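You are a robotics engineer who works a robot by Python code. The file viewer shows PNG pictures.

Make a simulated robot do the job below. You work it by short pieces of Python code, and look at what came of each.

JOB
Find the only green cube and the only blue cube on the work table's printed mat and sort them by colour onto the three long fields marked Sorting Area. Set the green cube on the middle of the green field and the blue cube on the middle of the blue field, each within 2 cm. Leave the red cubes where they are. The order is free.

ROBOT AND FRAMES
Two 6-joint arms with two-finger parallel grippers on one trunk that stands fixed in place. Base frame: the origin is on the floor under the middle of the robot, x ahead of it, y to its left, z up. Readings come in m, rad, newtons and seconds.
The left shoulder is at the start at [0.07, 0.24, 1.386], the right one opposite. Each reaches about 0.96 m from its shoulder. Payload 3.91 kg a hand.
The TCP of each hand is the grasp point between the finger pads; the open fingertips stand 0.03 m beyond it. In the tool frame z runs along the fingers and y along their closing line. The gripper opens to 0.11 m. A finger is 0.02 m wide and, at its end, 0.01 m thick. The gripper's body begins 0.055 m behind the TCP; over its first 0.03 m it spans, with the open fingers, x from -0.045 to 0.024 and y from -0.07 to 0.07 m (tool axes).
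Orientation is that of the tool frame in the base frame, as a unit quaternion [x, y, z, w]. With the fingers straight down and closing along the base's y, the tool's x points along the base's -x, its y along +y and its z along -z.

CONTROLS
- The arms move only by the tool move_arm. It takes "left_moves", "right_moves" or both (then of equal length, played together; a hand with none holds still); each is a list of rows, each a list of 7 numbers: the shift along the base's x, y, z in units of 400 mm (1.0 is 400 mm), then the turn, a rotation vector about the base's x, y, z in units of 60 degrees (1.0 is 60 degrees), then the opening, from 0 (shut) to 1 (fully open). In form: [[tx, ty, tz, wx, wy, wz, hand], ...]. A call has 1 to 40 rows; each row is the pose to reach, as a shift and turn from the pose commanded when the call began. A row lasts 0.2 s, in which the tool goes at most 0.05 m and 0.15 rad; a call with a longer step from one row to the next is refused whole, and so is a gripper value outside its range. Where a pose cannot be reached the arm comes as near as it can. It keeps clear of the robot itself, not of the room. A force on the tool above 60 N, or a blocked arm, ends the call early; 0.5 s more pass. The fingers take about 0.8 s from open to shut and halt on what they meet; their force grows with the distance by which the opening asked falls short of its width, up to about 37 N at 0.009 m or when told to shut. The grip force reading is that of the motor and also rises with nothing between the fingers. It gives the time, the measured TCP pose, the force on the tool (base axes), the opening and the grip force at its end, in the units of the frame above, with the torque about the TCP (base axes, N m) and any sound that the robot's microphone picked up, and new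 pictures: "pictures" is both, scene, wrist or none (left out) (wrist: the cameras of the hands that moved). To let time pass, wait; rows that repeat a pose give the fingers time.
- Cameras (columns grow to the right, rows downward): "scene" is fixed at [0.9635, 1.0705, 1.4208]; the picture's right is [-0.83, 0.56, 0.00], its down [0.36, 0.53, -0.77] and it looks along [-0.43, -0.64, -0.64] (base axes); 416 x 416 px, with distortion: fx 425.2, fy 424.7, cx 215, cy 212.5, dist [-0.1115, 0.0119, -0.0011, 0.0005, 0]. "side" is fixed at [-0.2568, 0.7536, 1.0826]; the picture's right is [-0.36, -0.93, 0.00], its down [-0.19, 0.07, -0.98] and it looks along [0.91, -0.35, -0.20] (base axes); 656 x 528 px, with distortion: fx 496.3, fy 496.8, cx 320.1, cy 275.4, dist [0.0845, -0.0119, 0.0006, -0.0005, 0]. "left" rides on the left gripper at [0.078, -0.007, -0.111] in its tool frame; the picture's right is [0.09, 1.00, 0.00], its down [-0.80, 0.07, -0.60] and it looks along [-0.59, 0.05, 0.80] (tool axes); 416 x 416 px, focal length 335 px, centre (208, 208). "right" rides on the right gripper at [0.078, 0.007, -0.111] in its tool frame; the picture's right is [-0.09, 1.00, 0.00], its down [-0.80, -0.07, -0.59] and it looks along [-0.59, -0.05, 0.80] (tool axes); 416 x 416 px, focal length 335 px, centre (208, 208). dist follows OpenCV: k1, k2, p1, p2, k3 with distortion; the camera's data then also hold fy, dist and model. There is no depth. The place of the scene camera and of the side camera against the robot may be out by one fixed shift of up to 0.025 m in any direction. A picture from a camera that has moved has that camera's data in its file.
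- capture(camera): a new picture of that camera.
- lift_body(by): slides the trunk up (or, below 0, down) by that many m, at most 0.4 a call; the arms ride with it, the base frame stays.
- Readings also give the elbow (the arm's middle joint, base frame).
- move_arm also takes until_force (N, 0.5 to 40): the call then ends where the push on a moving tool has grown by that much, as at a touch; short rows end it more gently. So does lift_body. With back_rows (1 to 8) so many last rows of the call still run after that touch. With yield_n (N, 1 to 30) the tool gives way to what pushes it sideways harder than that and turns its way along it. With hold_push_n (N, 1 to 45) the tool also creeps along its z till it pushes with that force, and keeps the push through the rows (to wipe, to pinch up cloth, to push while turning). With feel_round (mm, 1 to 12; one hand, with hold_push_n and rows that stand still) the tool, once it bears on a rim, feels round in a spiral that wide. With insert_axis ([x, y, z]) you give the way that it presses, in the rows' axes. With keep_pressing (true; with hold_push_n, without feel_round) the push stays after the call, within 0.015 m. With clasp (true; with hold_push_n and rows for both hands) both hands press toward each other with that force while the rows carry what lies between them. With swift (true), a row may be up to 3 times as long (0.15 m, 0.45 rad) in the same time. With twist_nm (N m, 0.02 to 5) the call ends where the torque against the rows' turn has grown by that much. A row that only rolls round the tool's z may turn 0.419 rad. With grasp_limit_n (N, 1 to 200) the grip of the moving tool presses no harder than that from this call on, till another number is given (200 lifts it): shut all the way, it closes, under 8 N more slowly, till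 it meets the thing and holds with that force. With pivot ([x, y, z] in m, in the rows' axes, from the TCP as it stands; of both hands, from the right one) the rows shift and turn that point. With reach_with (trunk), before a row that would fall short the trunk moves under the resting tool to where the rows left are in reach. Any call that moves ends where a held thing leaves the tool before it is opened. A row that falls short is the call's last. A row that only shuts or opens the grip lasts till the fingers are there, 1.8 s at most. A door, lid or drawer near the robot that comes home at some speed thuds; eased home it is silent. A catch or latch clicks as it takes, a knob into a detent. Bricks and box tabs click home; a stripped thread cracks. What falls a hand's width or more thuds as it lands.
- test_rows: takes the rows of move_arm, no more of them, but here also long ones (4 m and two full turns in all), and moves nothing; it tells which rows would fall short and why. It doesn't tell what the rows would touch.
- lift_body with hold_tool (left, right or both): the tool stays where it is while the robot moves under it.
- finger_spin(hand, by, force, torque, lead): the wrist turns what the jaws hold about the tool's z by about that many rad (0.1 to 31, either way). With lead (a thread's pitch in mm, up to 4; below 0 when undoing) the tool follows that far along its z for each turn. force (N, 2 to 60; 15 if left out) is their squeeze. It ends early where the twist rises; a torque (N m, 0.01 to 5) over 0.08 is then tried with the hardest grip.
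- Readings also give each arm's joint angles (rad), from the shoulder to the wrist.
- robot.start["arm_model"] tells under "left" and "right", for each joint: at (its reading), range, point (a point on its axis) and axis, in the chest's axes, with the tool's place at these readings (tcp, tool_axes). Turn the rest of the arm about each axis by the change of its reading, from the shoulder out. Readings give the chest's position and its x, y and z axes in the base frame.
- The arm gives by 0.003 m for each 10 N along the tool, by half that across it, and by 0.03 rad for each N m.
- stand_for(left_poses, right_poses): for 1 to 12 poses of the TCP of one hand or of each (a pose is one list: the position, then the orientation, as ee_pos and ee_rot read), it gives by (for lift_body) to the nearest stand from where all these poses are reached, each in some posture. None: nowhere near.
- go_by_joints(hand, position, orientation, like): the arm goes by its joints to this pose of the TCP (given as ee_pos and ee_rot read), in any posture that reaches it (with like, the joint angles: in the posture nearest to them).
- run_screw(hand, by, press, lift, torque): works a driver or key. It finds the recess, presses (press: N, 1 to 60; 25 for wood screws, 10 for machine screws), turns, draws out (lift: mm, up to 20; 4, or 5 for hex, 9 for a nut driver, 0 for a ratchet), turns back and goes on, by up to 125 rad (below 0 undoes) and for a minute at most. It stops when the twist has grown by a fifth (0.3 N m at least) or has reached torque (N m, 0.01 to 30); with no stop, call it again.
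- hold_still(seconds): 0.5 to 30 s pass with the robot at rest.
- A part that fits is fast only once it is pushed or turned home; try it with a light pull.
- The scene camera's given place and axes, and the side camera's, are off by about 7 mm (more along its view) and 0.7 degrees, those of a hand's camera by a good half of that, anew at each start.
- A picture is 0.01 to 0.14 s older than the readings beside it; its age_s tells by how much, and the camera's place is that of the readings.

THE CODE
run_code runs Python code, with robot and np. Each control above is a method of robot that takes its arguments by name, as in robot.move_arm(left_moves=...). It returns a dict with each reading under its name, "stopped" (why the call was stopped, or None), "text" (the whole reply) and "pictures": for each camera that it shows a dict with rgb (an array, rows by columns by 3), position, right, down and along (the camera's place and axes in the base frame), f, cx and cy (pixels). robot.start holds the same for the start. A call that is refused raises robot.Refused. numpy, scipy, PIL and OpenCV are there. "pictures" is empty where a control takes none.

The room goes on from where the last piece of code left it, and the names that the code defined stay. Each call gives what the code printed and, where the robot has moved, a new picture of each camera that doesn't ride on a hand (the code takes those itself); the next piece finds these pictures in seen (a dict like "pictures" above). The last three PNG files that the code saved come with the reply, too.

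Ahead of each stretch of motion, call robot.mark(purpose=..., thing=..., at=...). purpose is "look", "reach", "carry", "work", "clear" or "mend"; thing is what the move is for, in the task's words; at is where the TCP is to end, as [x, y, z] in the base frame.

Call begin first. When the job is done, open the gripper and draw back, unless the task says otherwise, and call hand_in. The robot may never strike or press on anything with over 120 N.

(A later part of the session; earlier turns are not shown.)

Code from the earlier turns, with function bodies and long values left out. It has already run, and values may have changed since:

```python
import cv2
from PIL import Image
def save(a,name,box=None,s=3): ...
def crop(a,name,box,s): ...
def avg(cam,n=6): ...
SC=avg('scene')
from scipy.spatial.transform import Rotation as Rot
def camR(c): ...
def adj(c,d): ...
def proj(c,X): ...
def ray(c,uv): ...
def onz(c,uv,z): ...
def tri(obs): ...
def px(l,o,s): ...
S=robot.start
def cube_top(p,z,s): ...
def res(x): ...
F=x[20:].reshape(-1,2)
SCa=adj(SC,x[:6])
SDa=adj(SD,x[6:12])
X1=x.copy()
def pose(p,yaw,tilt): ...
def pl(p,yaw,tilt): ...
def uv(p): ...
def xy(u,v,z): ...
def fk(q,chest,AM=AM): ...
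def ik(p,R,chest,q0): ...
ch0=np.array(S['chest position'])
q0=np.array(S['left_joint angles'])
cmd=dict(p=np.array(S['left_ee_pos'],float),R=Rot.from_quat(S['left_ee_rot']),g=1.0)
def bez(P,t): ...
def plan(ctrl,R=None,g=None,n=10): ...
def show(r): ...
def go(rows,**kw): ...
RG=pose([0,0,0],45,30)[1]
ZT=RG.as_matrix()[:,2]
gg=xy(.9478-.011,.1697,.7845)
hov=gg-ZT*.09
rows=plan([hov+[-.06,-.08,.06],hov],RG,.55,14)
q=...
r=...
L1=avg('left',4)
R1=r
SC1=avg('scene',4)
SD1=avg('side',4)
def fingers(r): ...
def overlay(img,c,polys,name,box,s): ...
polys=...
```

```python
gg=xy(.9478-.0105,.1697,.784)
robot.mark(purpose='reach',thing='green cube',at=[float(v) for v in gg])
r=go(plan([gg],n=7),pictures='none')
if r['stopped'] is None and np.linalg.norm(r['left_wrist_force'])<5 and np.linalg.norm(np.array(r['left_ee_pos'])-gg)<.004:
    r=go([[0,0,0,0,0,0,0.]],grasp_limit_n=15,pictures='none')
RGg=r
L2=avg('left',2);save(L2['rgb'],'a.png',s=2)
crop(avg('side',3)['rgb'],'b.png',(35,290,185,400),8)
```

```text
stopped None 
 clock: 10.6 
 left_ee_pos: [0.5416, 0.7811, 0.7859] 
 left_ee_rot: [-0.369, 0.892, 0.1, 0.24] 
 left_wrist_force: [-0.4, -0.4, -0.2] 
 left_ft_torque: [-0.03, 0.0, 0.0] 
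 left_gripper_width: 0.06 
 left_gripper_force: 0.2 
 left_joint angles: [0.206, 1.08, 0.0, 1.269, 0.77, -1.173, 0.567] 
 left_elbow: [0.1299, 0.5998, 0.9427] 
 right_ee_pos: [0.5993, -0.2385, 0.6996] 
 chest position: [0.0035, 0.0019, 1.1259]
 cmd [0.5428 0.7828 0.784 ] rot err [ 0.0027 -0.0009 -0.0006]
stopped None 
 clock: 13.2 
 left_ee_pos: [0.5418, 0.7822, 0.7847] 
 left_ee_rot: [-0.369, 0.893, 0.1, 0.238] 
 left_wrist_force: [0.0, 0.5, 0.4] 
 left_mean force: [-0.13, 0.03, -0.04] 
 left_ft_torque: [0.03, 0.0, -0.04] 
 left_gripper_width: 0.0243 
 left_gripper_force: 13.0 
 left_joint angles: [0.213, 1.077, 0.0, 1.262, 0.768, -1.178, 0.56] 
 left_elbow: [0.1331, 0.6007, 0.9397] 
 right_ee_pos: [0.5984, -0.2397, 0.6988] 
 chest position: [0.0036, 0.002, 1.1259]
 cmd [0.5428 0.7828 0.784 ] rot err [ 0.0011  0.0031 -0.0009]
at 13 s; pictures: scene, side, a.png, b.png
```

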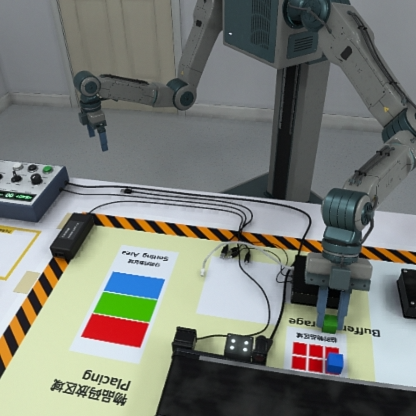

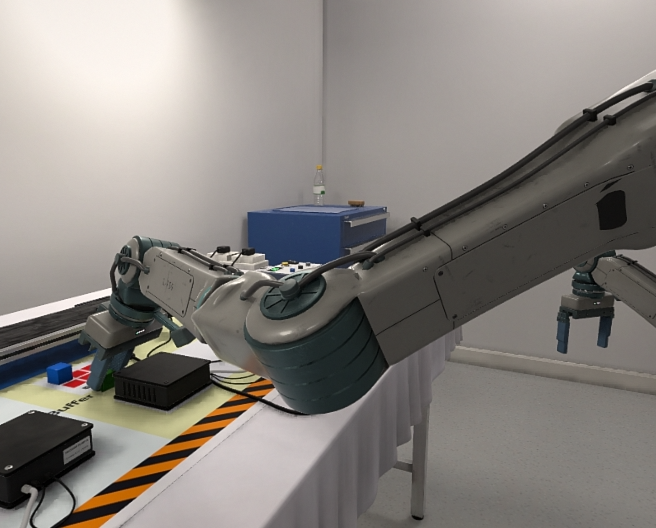

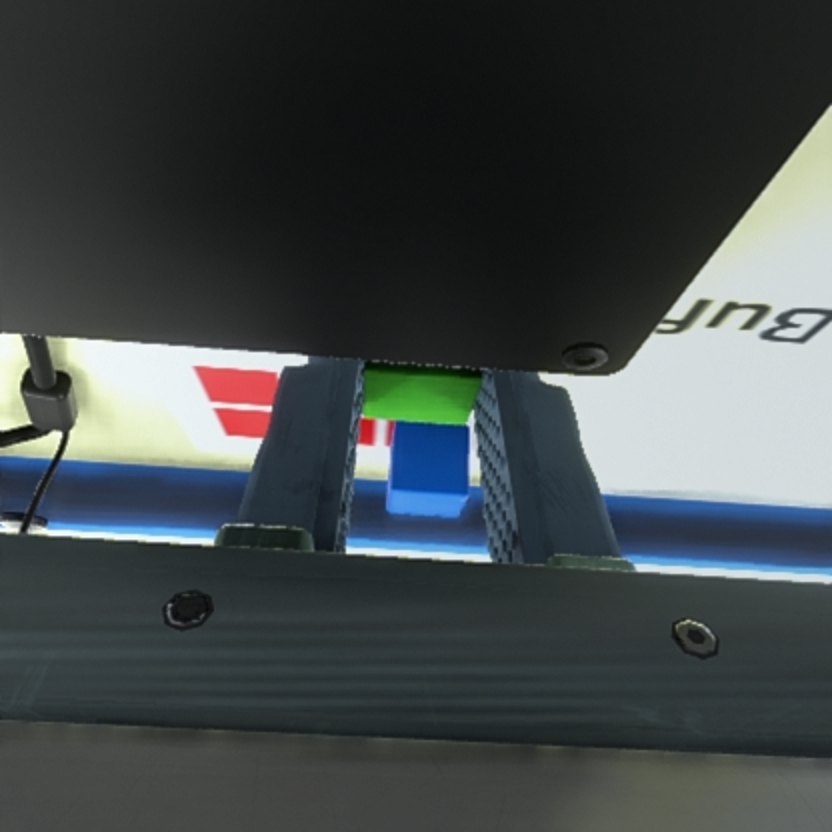

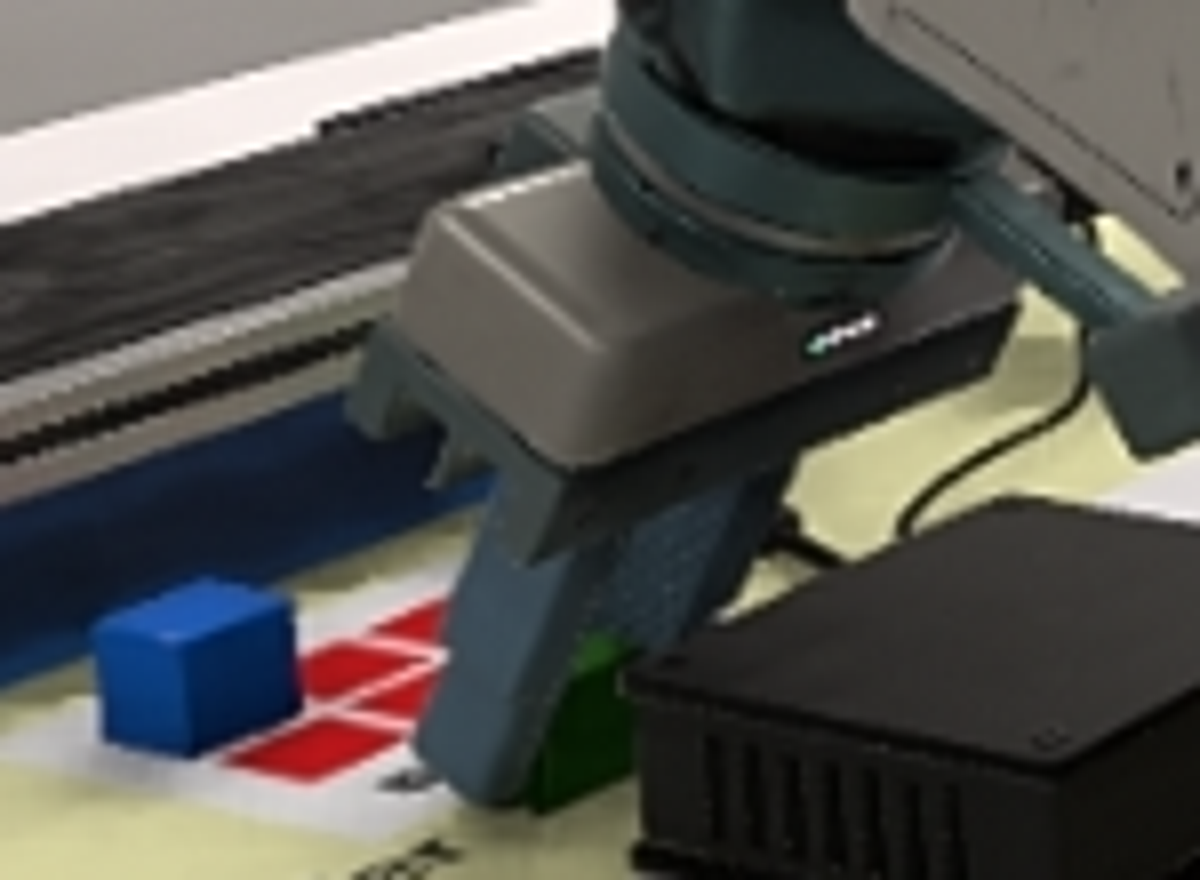

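```python
pg=xy(.9677-.0105,-.2201,.784)
rows=plan([xy(.93,.1697,.92),xy(.935,-.2201,.91),pg+[0,0,.012]],n=17)
for l in rows: print(uv(cmd['p']+np.array(l[:3])*.4))
t=robot.test_rows(left_moves=rows)['text'];print(t)
if 'every row' in t:
    robot.mark(purpose='carry',thing='green cube',at=[float(v) for v in pg])
    r=go(rows,pictures='none')
    L3=avg('left',2);save(L3['rgb'],'a.png',s=2)
    ctr=[np.r_[F[:4].mean(0),X1[12]][None],np.r_[F[4:8].mean(0),X1[12]][None]]
    overlay(avg('scene',3)['rgb'],SCa,fingers(r)+ctr,'b.png',(65,240,185,370),8)
```

```text
[0.9371 0.1696 0.788 ]
[0.9365 0.1678 0.7998]
[0.9356 0.1605 0.8177]
[0.9348 0.1436 0.8377]
[0.9343 0.1168 0.8554]
[0.9342 0.0824 0.8691]
[0.9346 0.0428 0.8782]
[0.9355 0.0002 0.883 ]
[ 0.9368 -0.0434  0.8834]
[ 0.9387 -0.086   0.8798]
[ 0.941  -0.1259  0.8721]
[ 0.9439 -0.161   0.8606]
[ 0.9472 -0.1892  0.8456]
[ 0.9508 -0.2084  0.8281]
[ 0.9542 -0.2176  0.8114]
[ 0.9564 -0.2199  0.7999]
[ 0.9572 -0.2201  0.796 ]
every row is in reach
stopped None 
 clock: 17.0 
 left_ee_pos: [0.8318, 0.5202, 0.7981] 
 left_ee_rot: [-0.369, 0.893, 0.1, 0.238] 
 left_wrist_force: [0.1, 0.4, 0.1] 
 left_ft_torque: [-0.02, 0.0, 0.02] 
 left_gripper_width: 0.0242 
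 left_gripper_force: 13.6 
 left_joint angles: [1.019, 0.305, 0.0, 0.665, -0.119, -1.255, 0.571] 
 left_elbow: [0.4144, 0.3623, 0.9385] 
 right_ee_pos: [0.5984, -0.2399, 0.6986] 
 chest position: [0.0048, 0.0004, 1.1271]
 cmd [0.8325 0.5212 0.796 ] rot err [ 0.0011  0.0031 -0.0009]
at 17 s; pictures: scene, side, a.png, b.png
```

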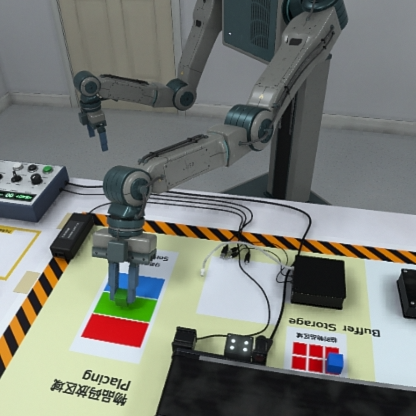

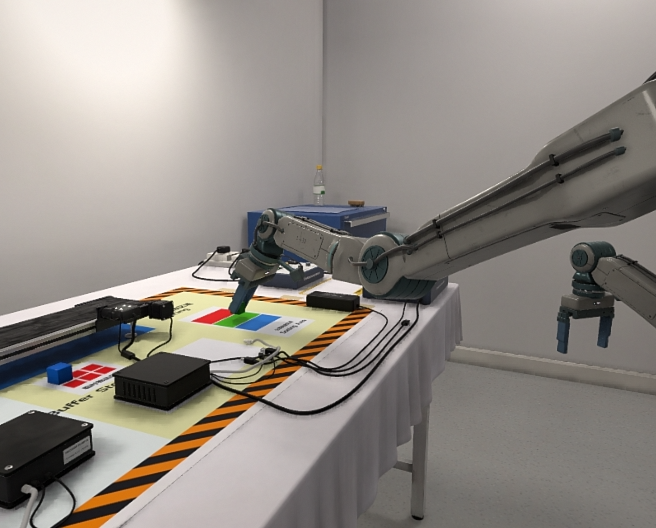

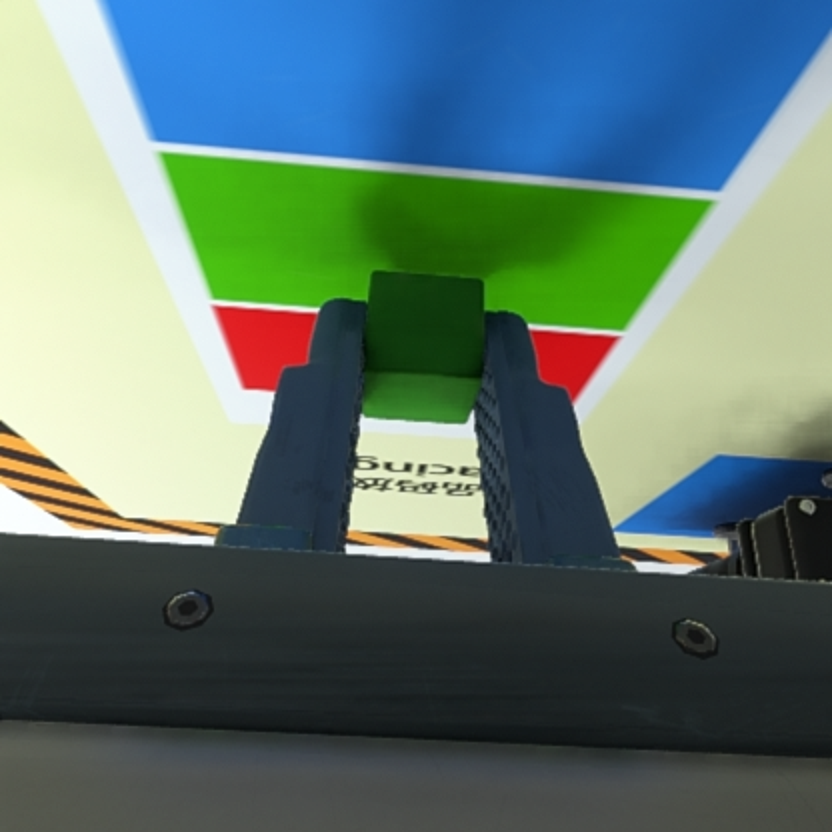

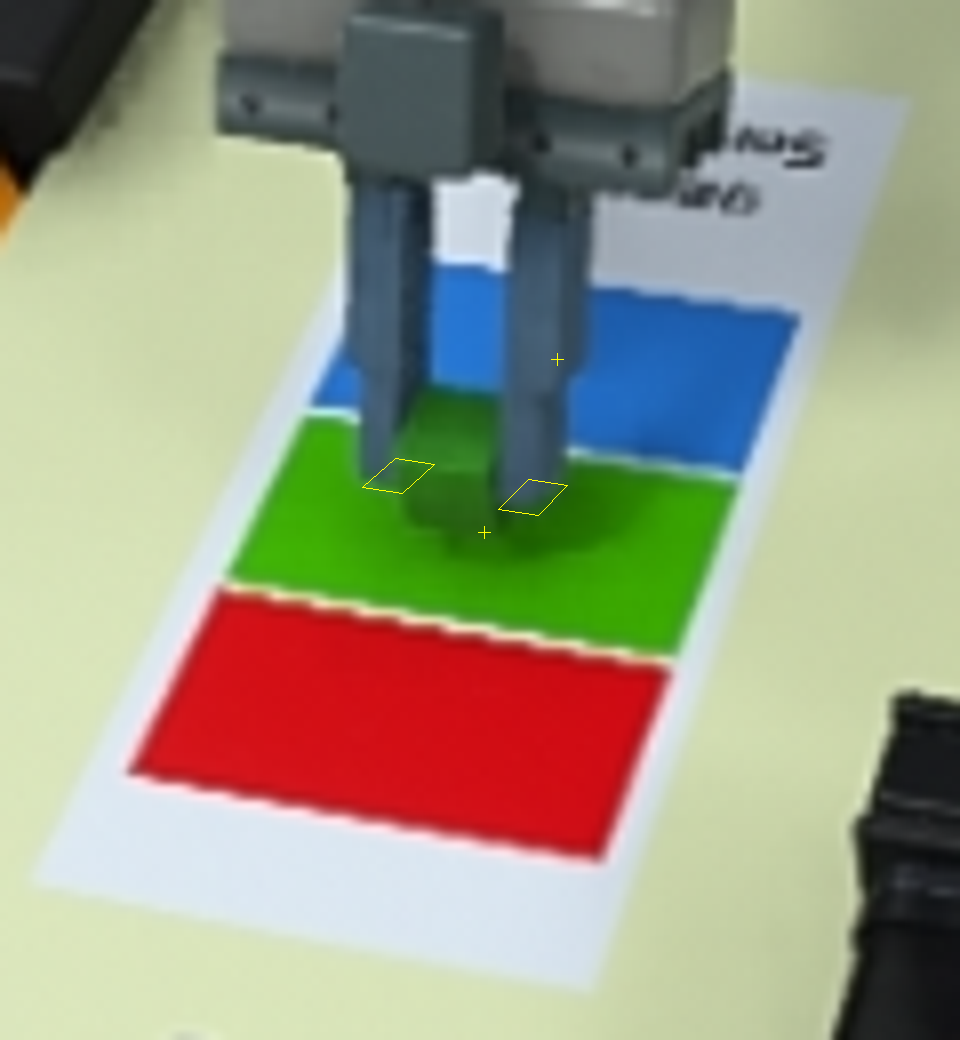

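```python
r=go(plan([pg+[0,0,-.002]],n=5),until_force=3,pictures='none');print(r['text'][:400])
```

```text
stopped None 
 clock: 18.3 
 left_ee_pos: [0.8322, 0.5208, 0.7852] 
 left_ee_rot: [-0.37, 0.892, 0.101, 0.239] 
 left_wrist_force: [0.3, -0.3, 2.2] 
 left_ft_torque: [0.02, 0.01, 0.02] 
 left_gripper_width: 0.0242 
 left_gripper_force: 13.2 
 left_joint angles: [1.014, 0.304, 0.0, 0.635, -0.12, -1.22, 0.578] 
 left_elbow: [0.4136, 0.3656, 0.9351] 
 right_ee_pos: [0.5983, -0.24, 0.6989] 
 chest position: [0.0044, 0.0002, 1.1272]
 cmd [0.8325 0.5212 0.782 ] rot err [0.0033 0.0014 0.0019]
clock: 18.3
left_ee_pos: [0.8322, 0.5208, 0.7852]
left_ee_rot: [-0.37, 0.892, 0.101, 0.239]
left_wrist_force: [0.3, -0.3, 2.2]
left_ft_torque: [0.02, 0.01, 0.02]
left_gripper_width: 0.0242
left_gripper_force: 13.2
left_joint angles: [1.014, 0.304, 0.0, 0.635, -0.12, -1.22, 0.578]
left_elbow: [0.4136, 0.3656, 0.9351]
right_ee_pos: [0.5983, -0.24, 0.6989]
right_ee_rot: [0.0, 1.0, -0.001, -0.001]
rig
at 18 s; pictures: scene, side
```

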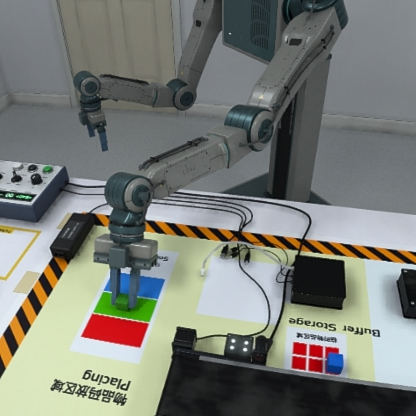

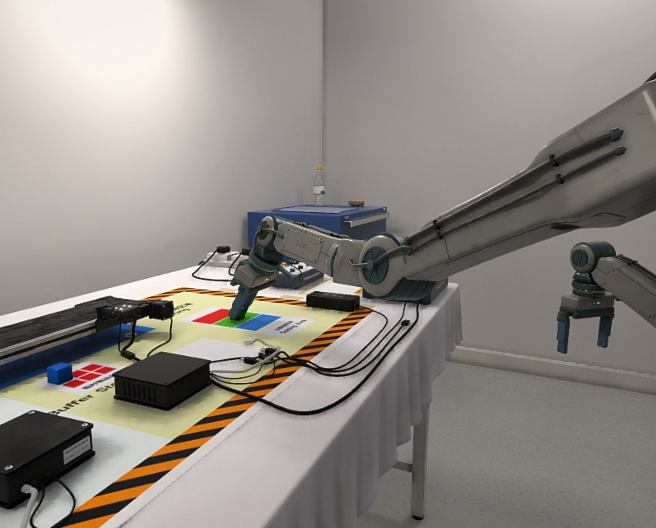

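```python
up=pg-ZT*.05
robot.mark(purpose='clear',thing='green cube',at=[float(v) for v in up])
cmd['g']=.55
r=go([[0,0,0,0,0,0,.55]]+plan([up],n=4),pictures='none')
L4=avg('left',2);save(L4['rgb'],'a.png',s=2)
gb=xy(1.0288-.0105,.1781,.784)
rows=plan([xy(.89,-.2201,.91),xy(.91,.12,.89),xy(.975,.1781,.89),gb],n=18)
for l in rows: print(uv(cmd['p']+np.array(l[:3])*.4))
t=robot.test_rows(left_moves=rows)['text'];print(t)
```

```text
stopped None 
 clock: 20.4 
 left_ee_pos: [0.8142, 0.5023, 0.8282] 
 left_ee_rot: [-0.369, 0.893, 0.099, 0.237] 
 left_wrist_force: [0.2, 0.4, -0.1] 
 left_ft_torque: [-0.01, -0.01, -0.01] 
 left_gripper_width: 0.0604 
 left_gripper_force: 0.0 
 left_joint angles: [0.949, 0.304, 0.0, 0.887, -0.103, -1.408, 0.569] 
 left_elbow: [0.3994, 0.364, 0.9174] 
 right_ee_pos: [0.5984, -0.24, 0.6986] 
 chest position: [0.0046, 0.0002, 1.1271]
 cmd [0.8148 0.5035 0.8273] rot err [-0.0015  0.0042 -0.0012]
[ 0.9305 -0.2199  0.8307]
[ 0.9257 -0.2166  0.8403]
[ 0.9198 -0.2048  0.8528]
[ 0.9152 -0.1831  0.8642]
[ 0.9126 -0.1538  0.8731]
[ 0.9122 -0.1188  0.8796]
[ 0.9139 -0.0796  0.8839]
[ 0.9179 -0.0378  0.8859]
[0.9242 0.0051 0.8858]
[0.9329 0.0474 0.8832]
[0.9443 0.0875 0.8776]
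[0.9583 0.1231 0.868 ]
[0.9746 0.151  0.8534]
[0.9909 0.1682 0.834 ]
[1.0038 0.1755 0.814 ]
[1.0122 0.1777 0.7978]
[1.0168 0.1781 0.7875]
[1.0183 0.1781 0.784 ]
every row is in reach
at 20 s; pictures: scene, side, a.png
```

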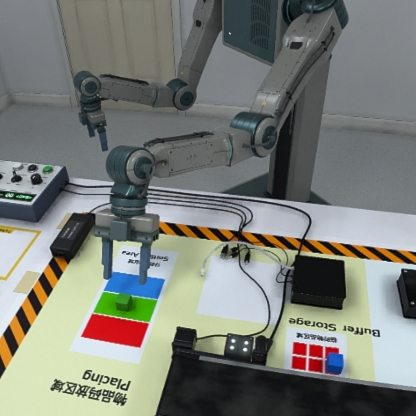

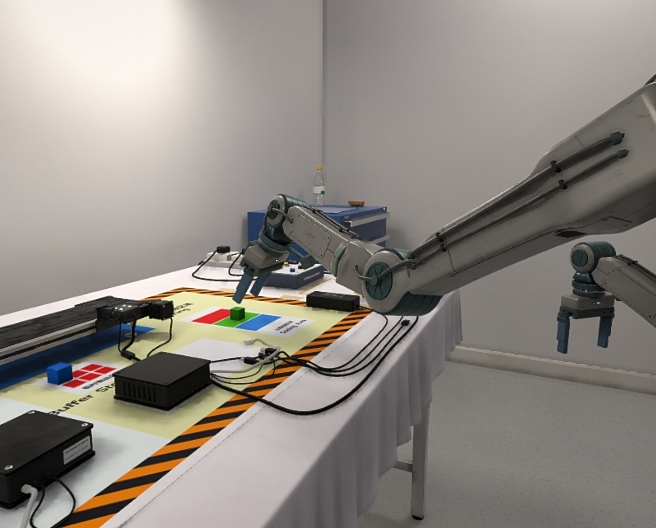

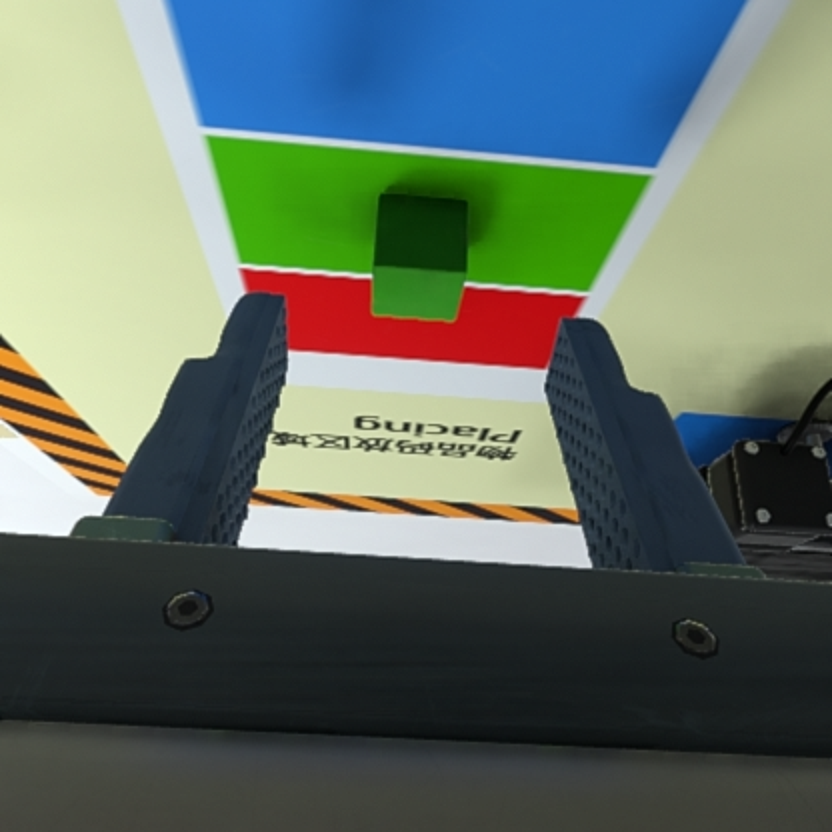

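```python
robot.mark(purpose='reach',thing='blue cube',at=[float(v) for v in gb])
r=go(rows,pictures='none')
if r['stopped'] is None and np.linalg.norm(r['left_wrist_force'])<5 and np.linalg.norm(np.array(r['left_ee_pos'])-gb)<.0045:
    r=go([[0,0,0,0,0,0,0.]],grasp_limit_n=15,pictures='none')
RGb=r
L5=avg('left',2);save(L5['rgb'],'a.png',s=2)
crop(avg('side',3)['rgb'],'b.png',(15,290,165,400),7)
```

```text
stopped None 
 clock: 24.4 
 left_ee_pos: [0.5937, 0.8465, 0.7854] 
 left_ee_rot: [-0.369, 0.893, 0.099, 0.237] 
 left_wrist_force: [-1.0, 0.3, 0.4] 
 left_ft_torque: [0.0, 0.02, -0.02] 
 left_gripper_width: 0.0604 
 left_gripper_force: 0.1 
 left_joint angles: [0.628, 0.923, 0.0, 0.803, 0.595, -1.14, 0.215] 
 left_elbow: [0.2326, 0.5673, 0.9381] 
 right_ee_pos: [0.5984, -0.2398, 0.6987] 
 chest position: [0.0036, 0.0011, 1.1262]
 cmd [0.5941 0.846  0.784 ] rot err [-0.0015  0.0042 -0.0012]
stopped None 
 clock: 27.0 
 left_ee_pos: [0.5936, 0.8461, 0.7851] 
 left_ee_rot: [-0.369, 0.893, 0.1, 0.237] 
 left_wrist_force: [-0.2, -0.2, 1.0] 
 left_mean force: [-0.17, -0.02, 0.1] 
 left_ft_torque: [-0.05, -0.02, 0.0] 
 left_gripper_width: 0.0242 
 left_gripper_force: 12.7 
 left_joint angles: [0.628, 0.922, 0.0, 0.803, 0.593, -1.141, 0.213] 
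 left_elbow: [0.2328, 0.5673, 0.9416] 
 right_ee_pos: [0.5984, -0.2398, 0.6987] 
 chest position: [0.0035, 0.001, 1.1262]
 cmd [0.5941 0.846  0.784 ] rot err [ 0.0003  0.0049 -0.0007]
at 27 s; pictures: scene, side, a.png, b.png
```

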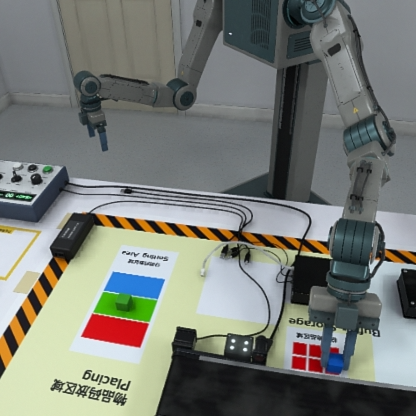

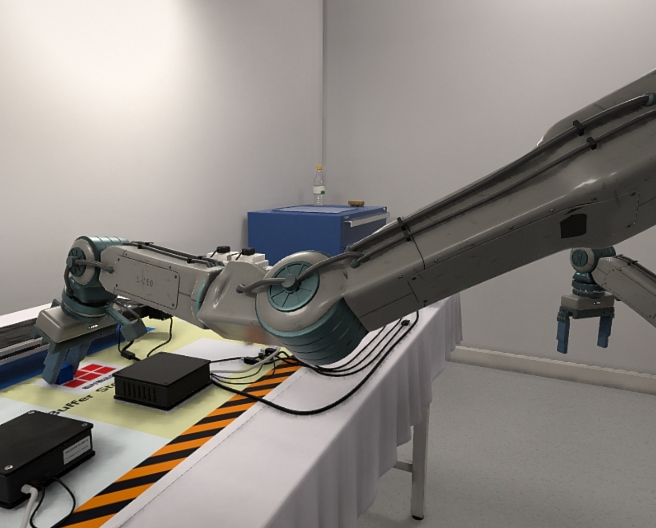

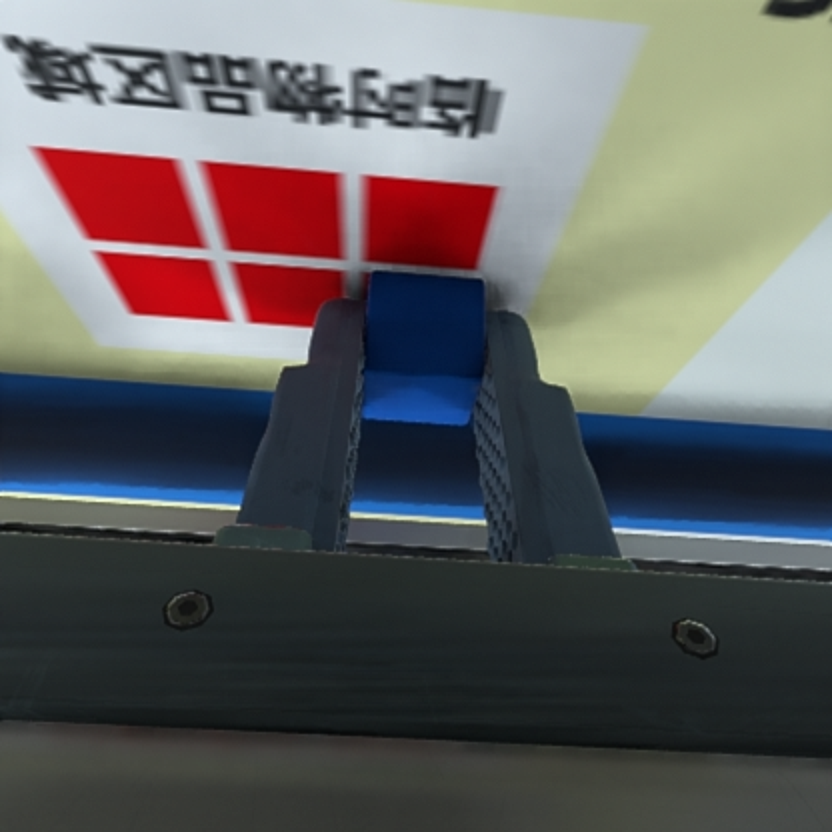

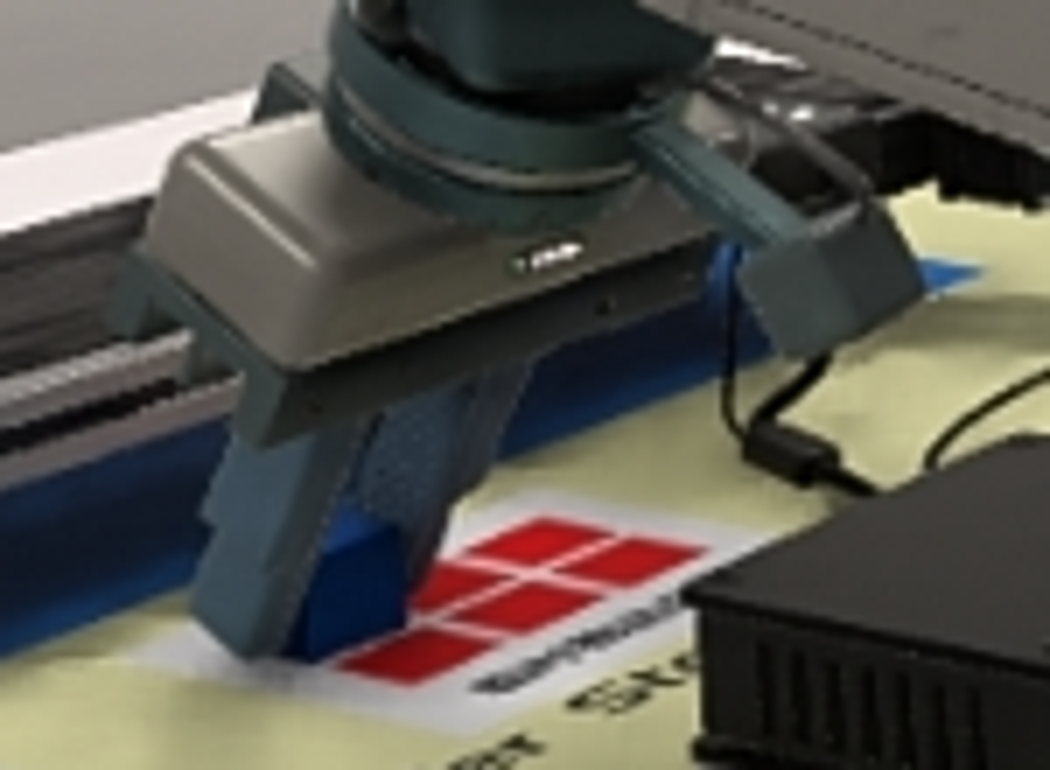

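```python
pb=xy(.9114-.0105,-.2203,.784)
rows=plan([xy(.975,.1781,.89),xy(.91,.12,.89),xy(.895,-.2203,.90),pb+[0,0,.010]],n=18)
t=robot.test_rows(left_moves=rows)['text'];print(t)
if 'every row' in t:
    robot.mark(purpose='carry',thing='blue cube',at=[float(v) for v in pb])
    r=go(rows,pictures='none')
    if r['stopped'] is None and r['left_gripper_width']>.02:
        r=go(plan([pb+[0,0,-.002]],n=4),until_force=3,pictures='none')
    L6=avg('left',2);save(L6['rgb'],'a.png',s=2)
    overlay(avg('scene',3)['rgb'],SCa,fingers(r)+ctr,'b.png',(65,240,185,370),8)
```

```text
every row is in reach
stopped None 
 clock: 31.0 
 left_ee_pos: [0.7918, 0.4794, 0.795] 
 left_ee_rot: [-0.368, 0.893, 0.102, 0.239] 
 left_wrist_force: [0.1, -0.1, 0.4] 
 left_ft_torque: [-0.01, 0.03, 0.02] 
 left_gripper_width: 0.0242 
 left_gripper_force: 12.9 
 left_joint angles: [0.838, 0.281, 0.0, 1.012, -0.112, -1.433, 0.606] 
 left_elbow: [0.3772, 0.353, 0.8758] 
 right_ee_pos: [0.5984, -0.24, 0.6986] 
 chest position: [0.0031, 0.0009, 1.1267]
 cmd [0.7928 0.4813 0.794 ] rot err [ 0.0059  0.003  -0.0019]
stopped None 
 clock: 32.2 
 left_ee_pos: [0.7921, 0.4798, 0.7845] 
 left_ee_rot: [-0.368, 0.892, 0.101, 0.24] 
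 left_wrist_force: [0.4, 0.3, 0.8] 
 left_ft_torque: [0.02, -0.06, 0.0] 
 left_gripper_width: 0.0242 
 left_gripper_force: 12.8 
 left_joint angles: [0.831, 0.279, 0.0, 0.991, -0.113, -1.405, 0.611] 
 left_elbow: [0.3741, 0.35, 0.8755] 
 right_ee_pos: [0.5983, -0.2401, 0.6988] 
 chest position: [0.0028, 0.0007, 1.1268]
 cmd [0.7928 0.4813 0.782 ] rot err [ 0.005   0.     -0.0019]
at 32 s; pictures: scene, side, a.png, b.png
```

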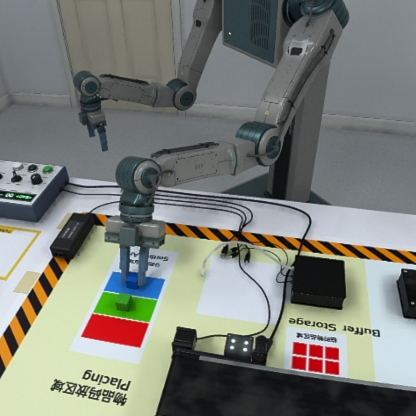

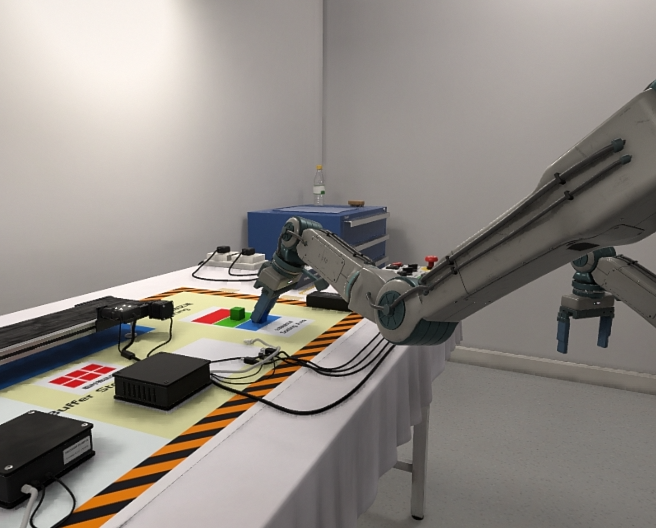

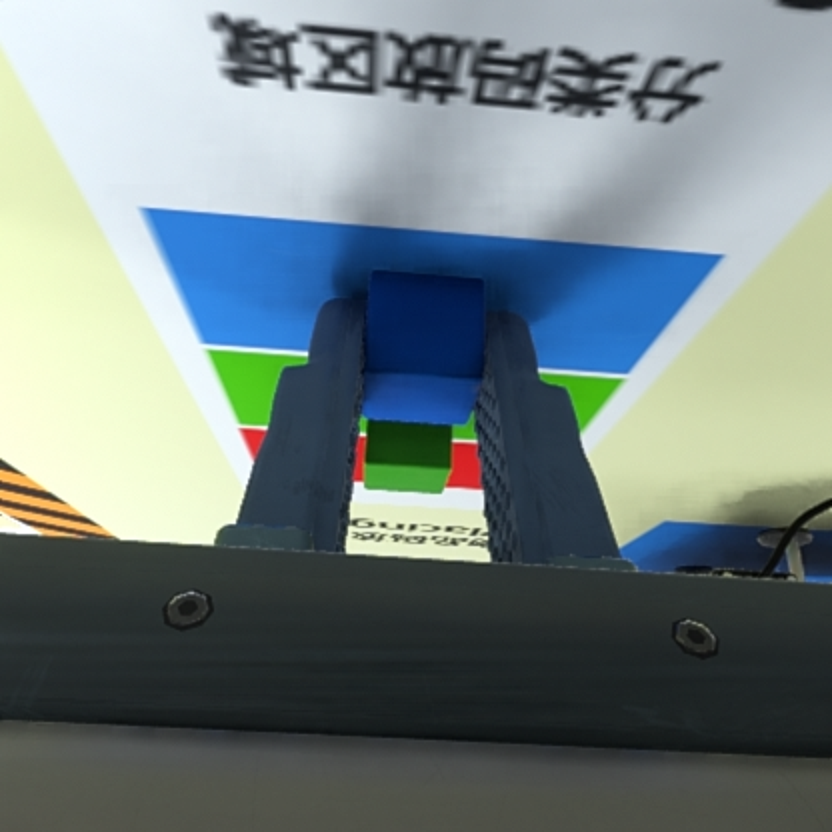

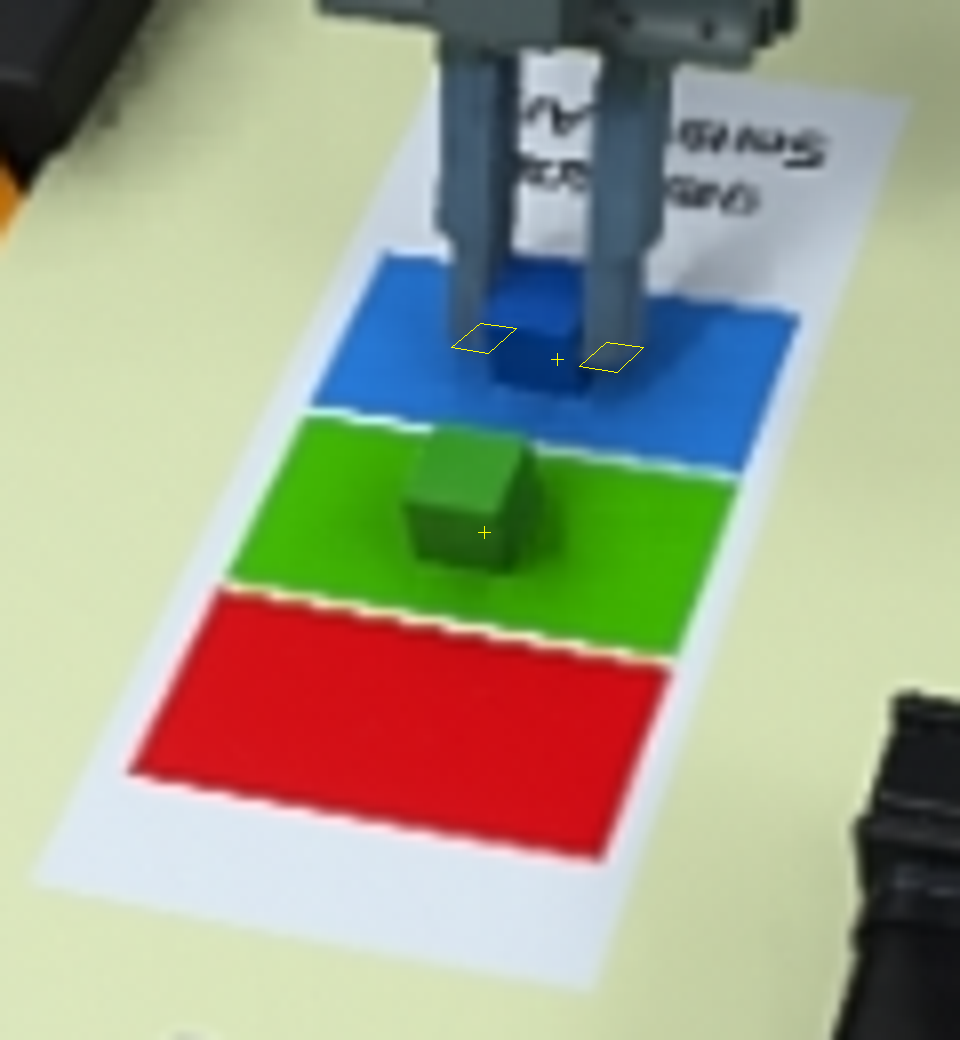

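```python
end=xy(.86,-.2203,.94)
cmd['g']=.55
rows=[[0,0,0,0,0,0,.55]]+plan([end],g=1.0,n=7)
t=robot.test_rows(left_moves=rows)['text'];print(t)
qq,e=ik(end,RG,np.array(r['chest position']),np.array(r['left_joint angles']));el=fk(qq,np.array(r['chest position']))[2][3];print('elbow',el)
if 'every row' in t and el[2]>.87:
    robot.mark(purpose='clear',thing='blue cube',at=[float(v) for v in end])
    r=go(rows,pictures='none')
    SC9=avg('scene',4);SD9=avg('side',4)
    want=[cube_top(np.r_[c[0][:2],-np.pi/4],X1[12],.0245) for c in ctr]
    overlay(SC9['rgb'],SCa,want,'a.png',(85,260,175,330),12)
    overlay(SD9['rgb'],SDa,want,'b.png',(185,295,295,340),12)
    Image.fromarray(np.clip(np.abs(SC9['rgb'].astype(int)-SC['rgb'])*3,0,255).astype(np.uint8)).resize((832,832)).save('c.png')
```

```text
every row is in reach
elbow [0.3971 0.3511 0.907 ]
stopped None 
 clock: 34.7 
 left_ee_pos: [0.7622, 0.4528, 0.9422] 
 left_ee_rot: [-0.367, 0.893, 0.1, 0.239] 
 left_wrist_force: [-0.2, -0.6, -0.9] 
 left_ft_torque: [0.02, 0.0, -0.02] 
 left_gripper_width: 0.11 
 left_gripper_force: 0.0 
 left_joint angles: [0.923, 0.278, 0.0, 1.293, -0.126, -1.792, 0.541] 
 left_elbow: [0.3965, 0.3522, 0.9063] 
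 right_ee_pos: [0.5985, -0.24, 0.6987] 
 chest position: [0.003, 0.0008, 1.1267]
 cmd [0.7639 0.4523 0.94  ] rot err [ 0.0028  0.0017 -0.0047]
at 35 s; pictures: scene, side, a.png, b.png, c.png
```

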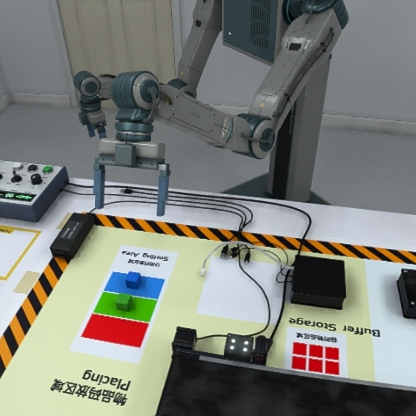

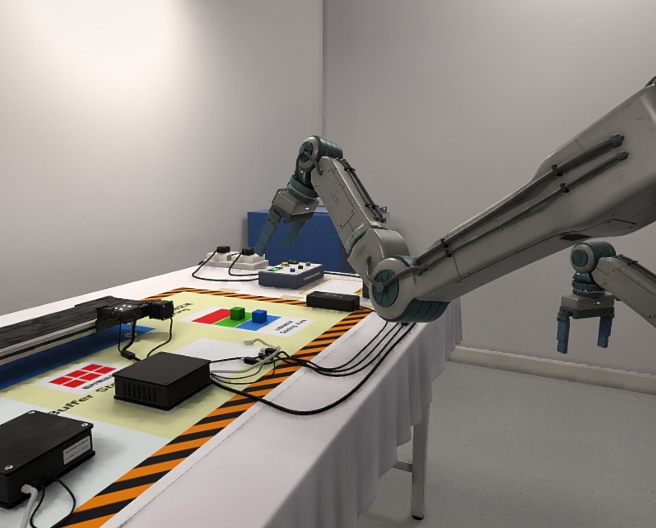

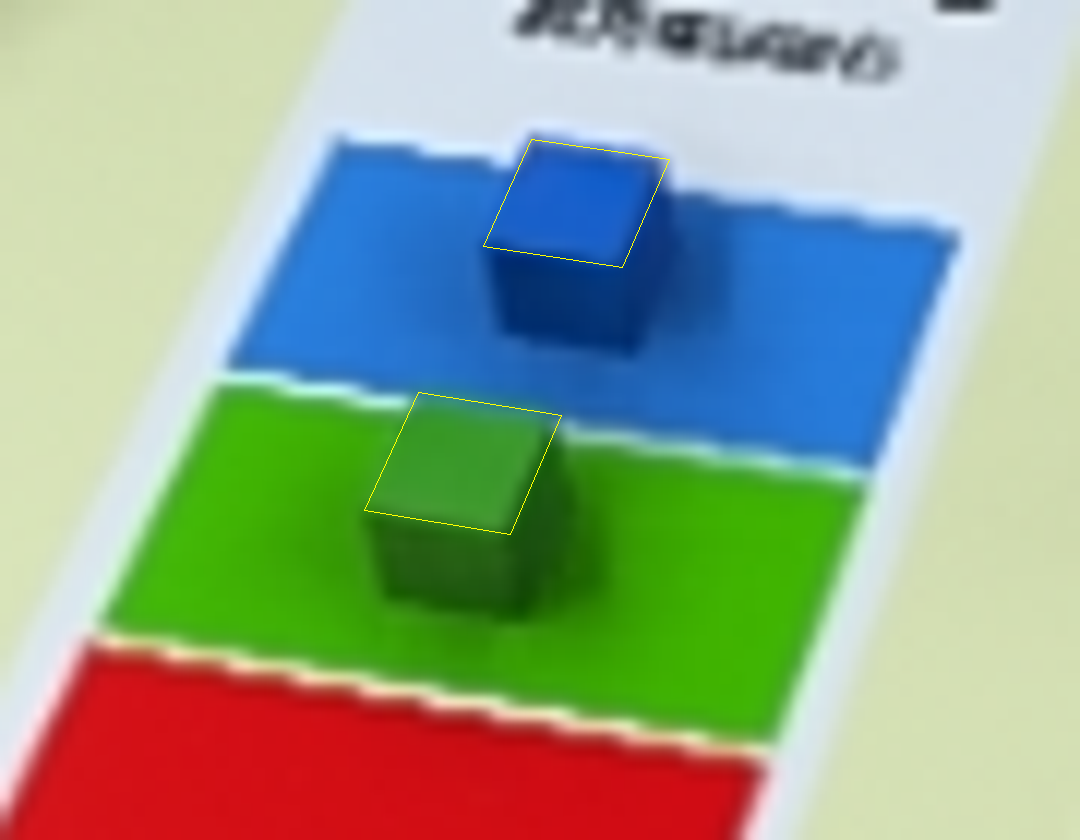

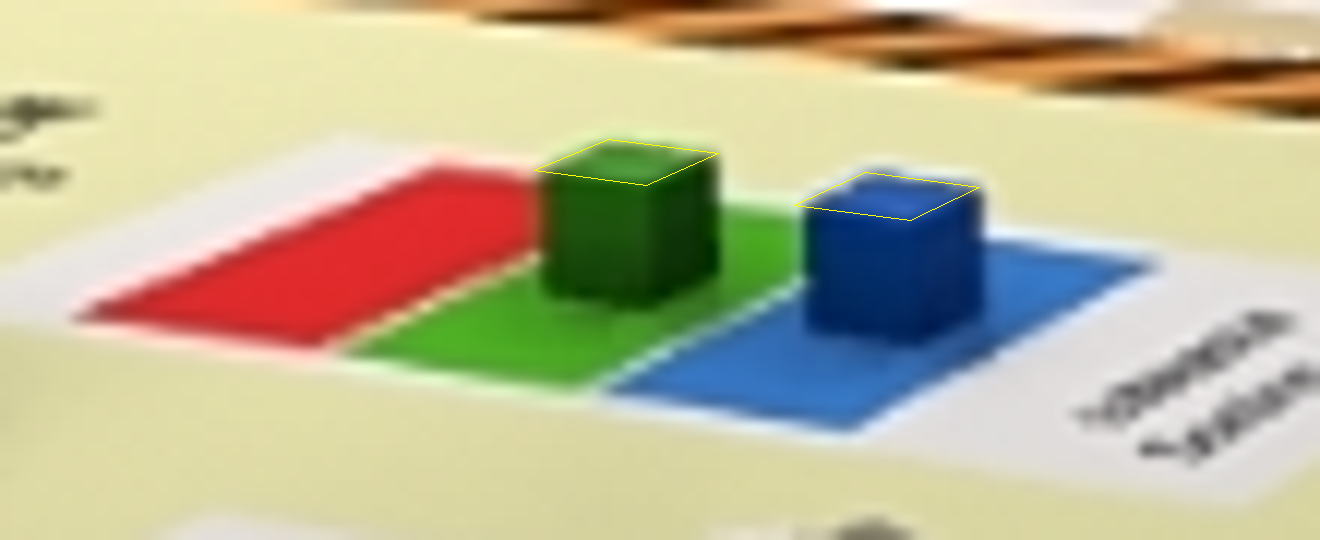

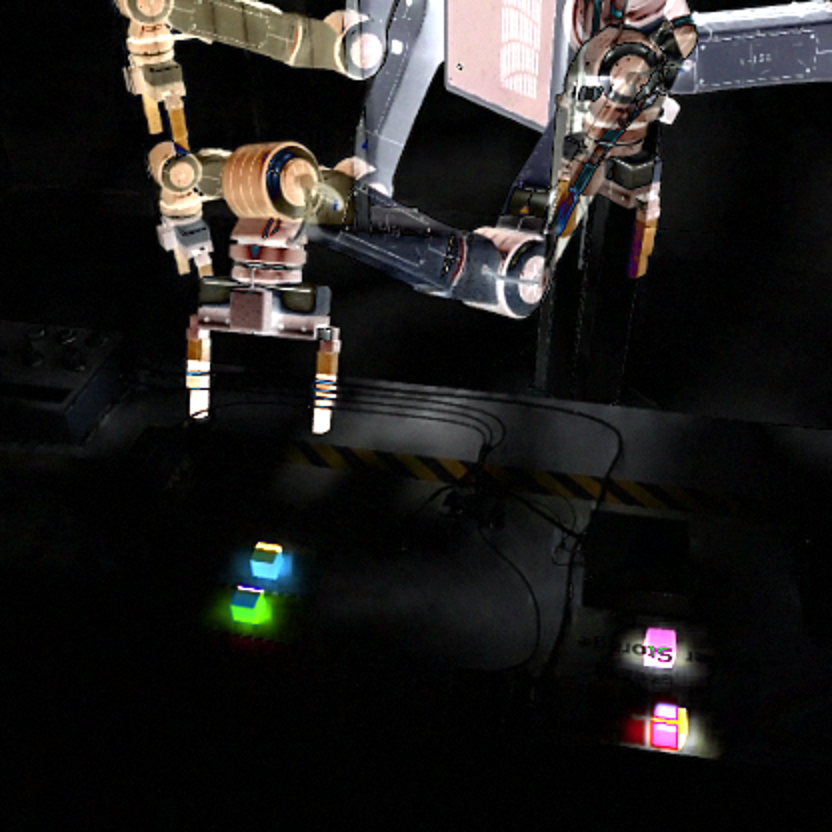

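Request:
hand_in()

```text
Handed in.
```

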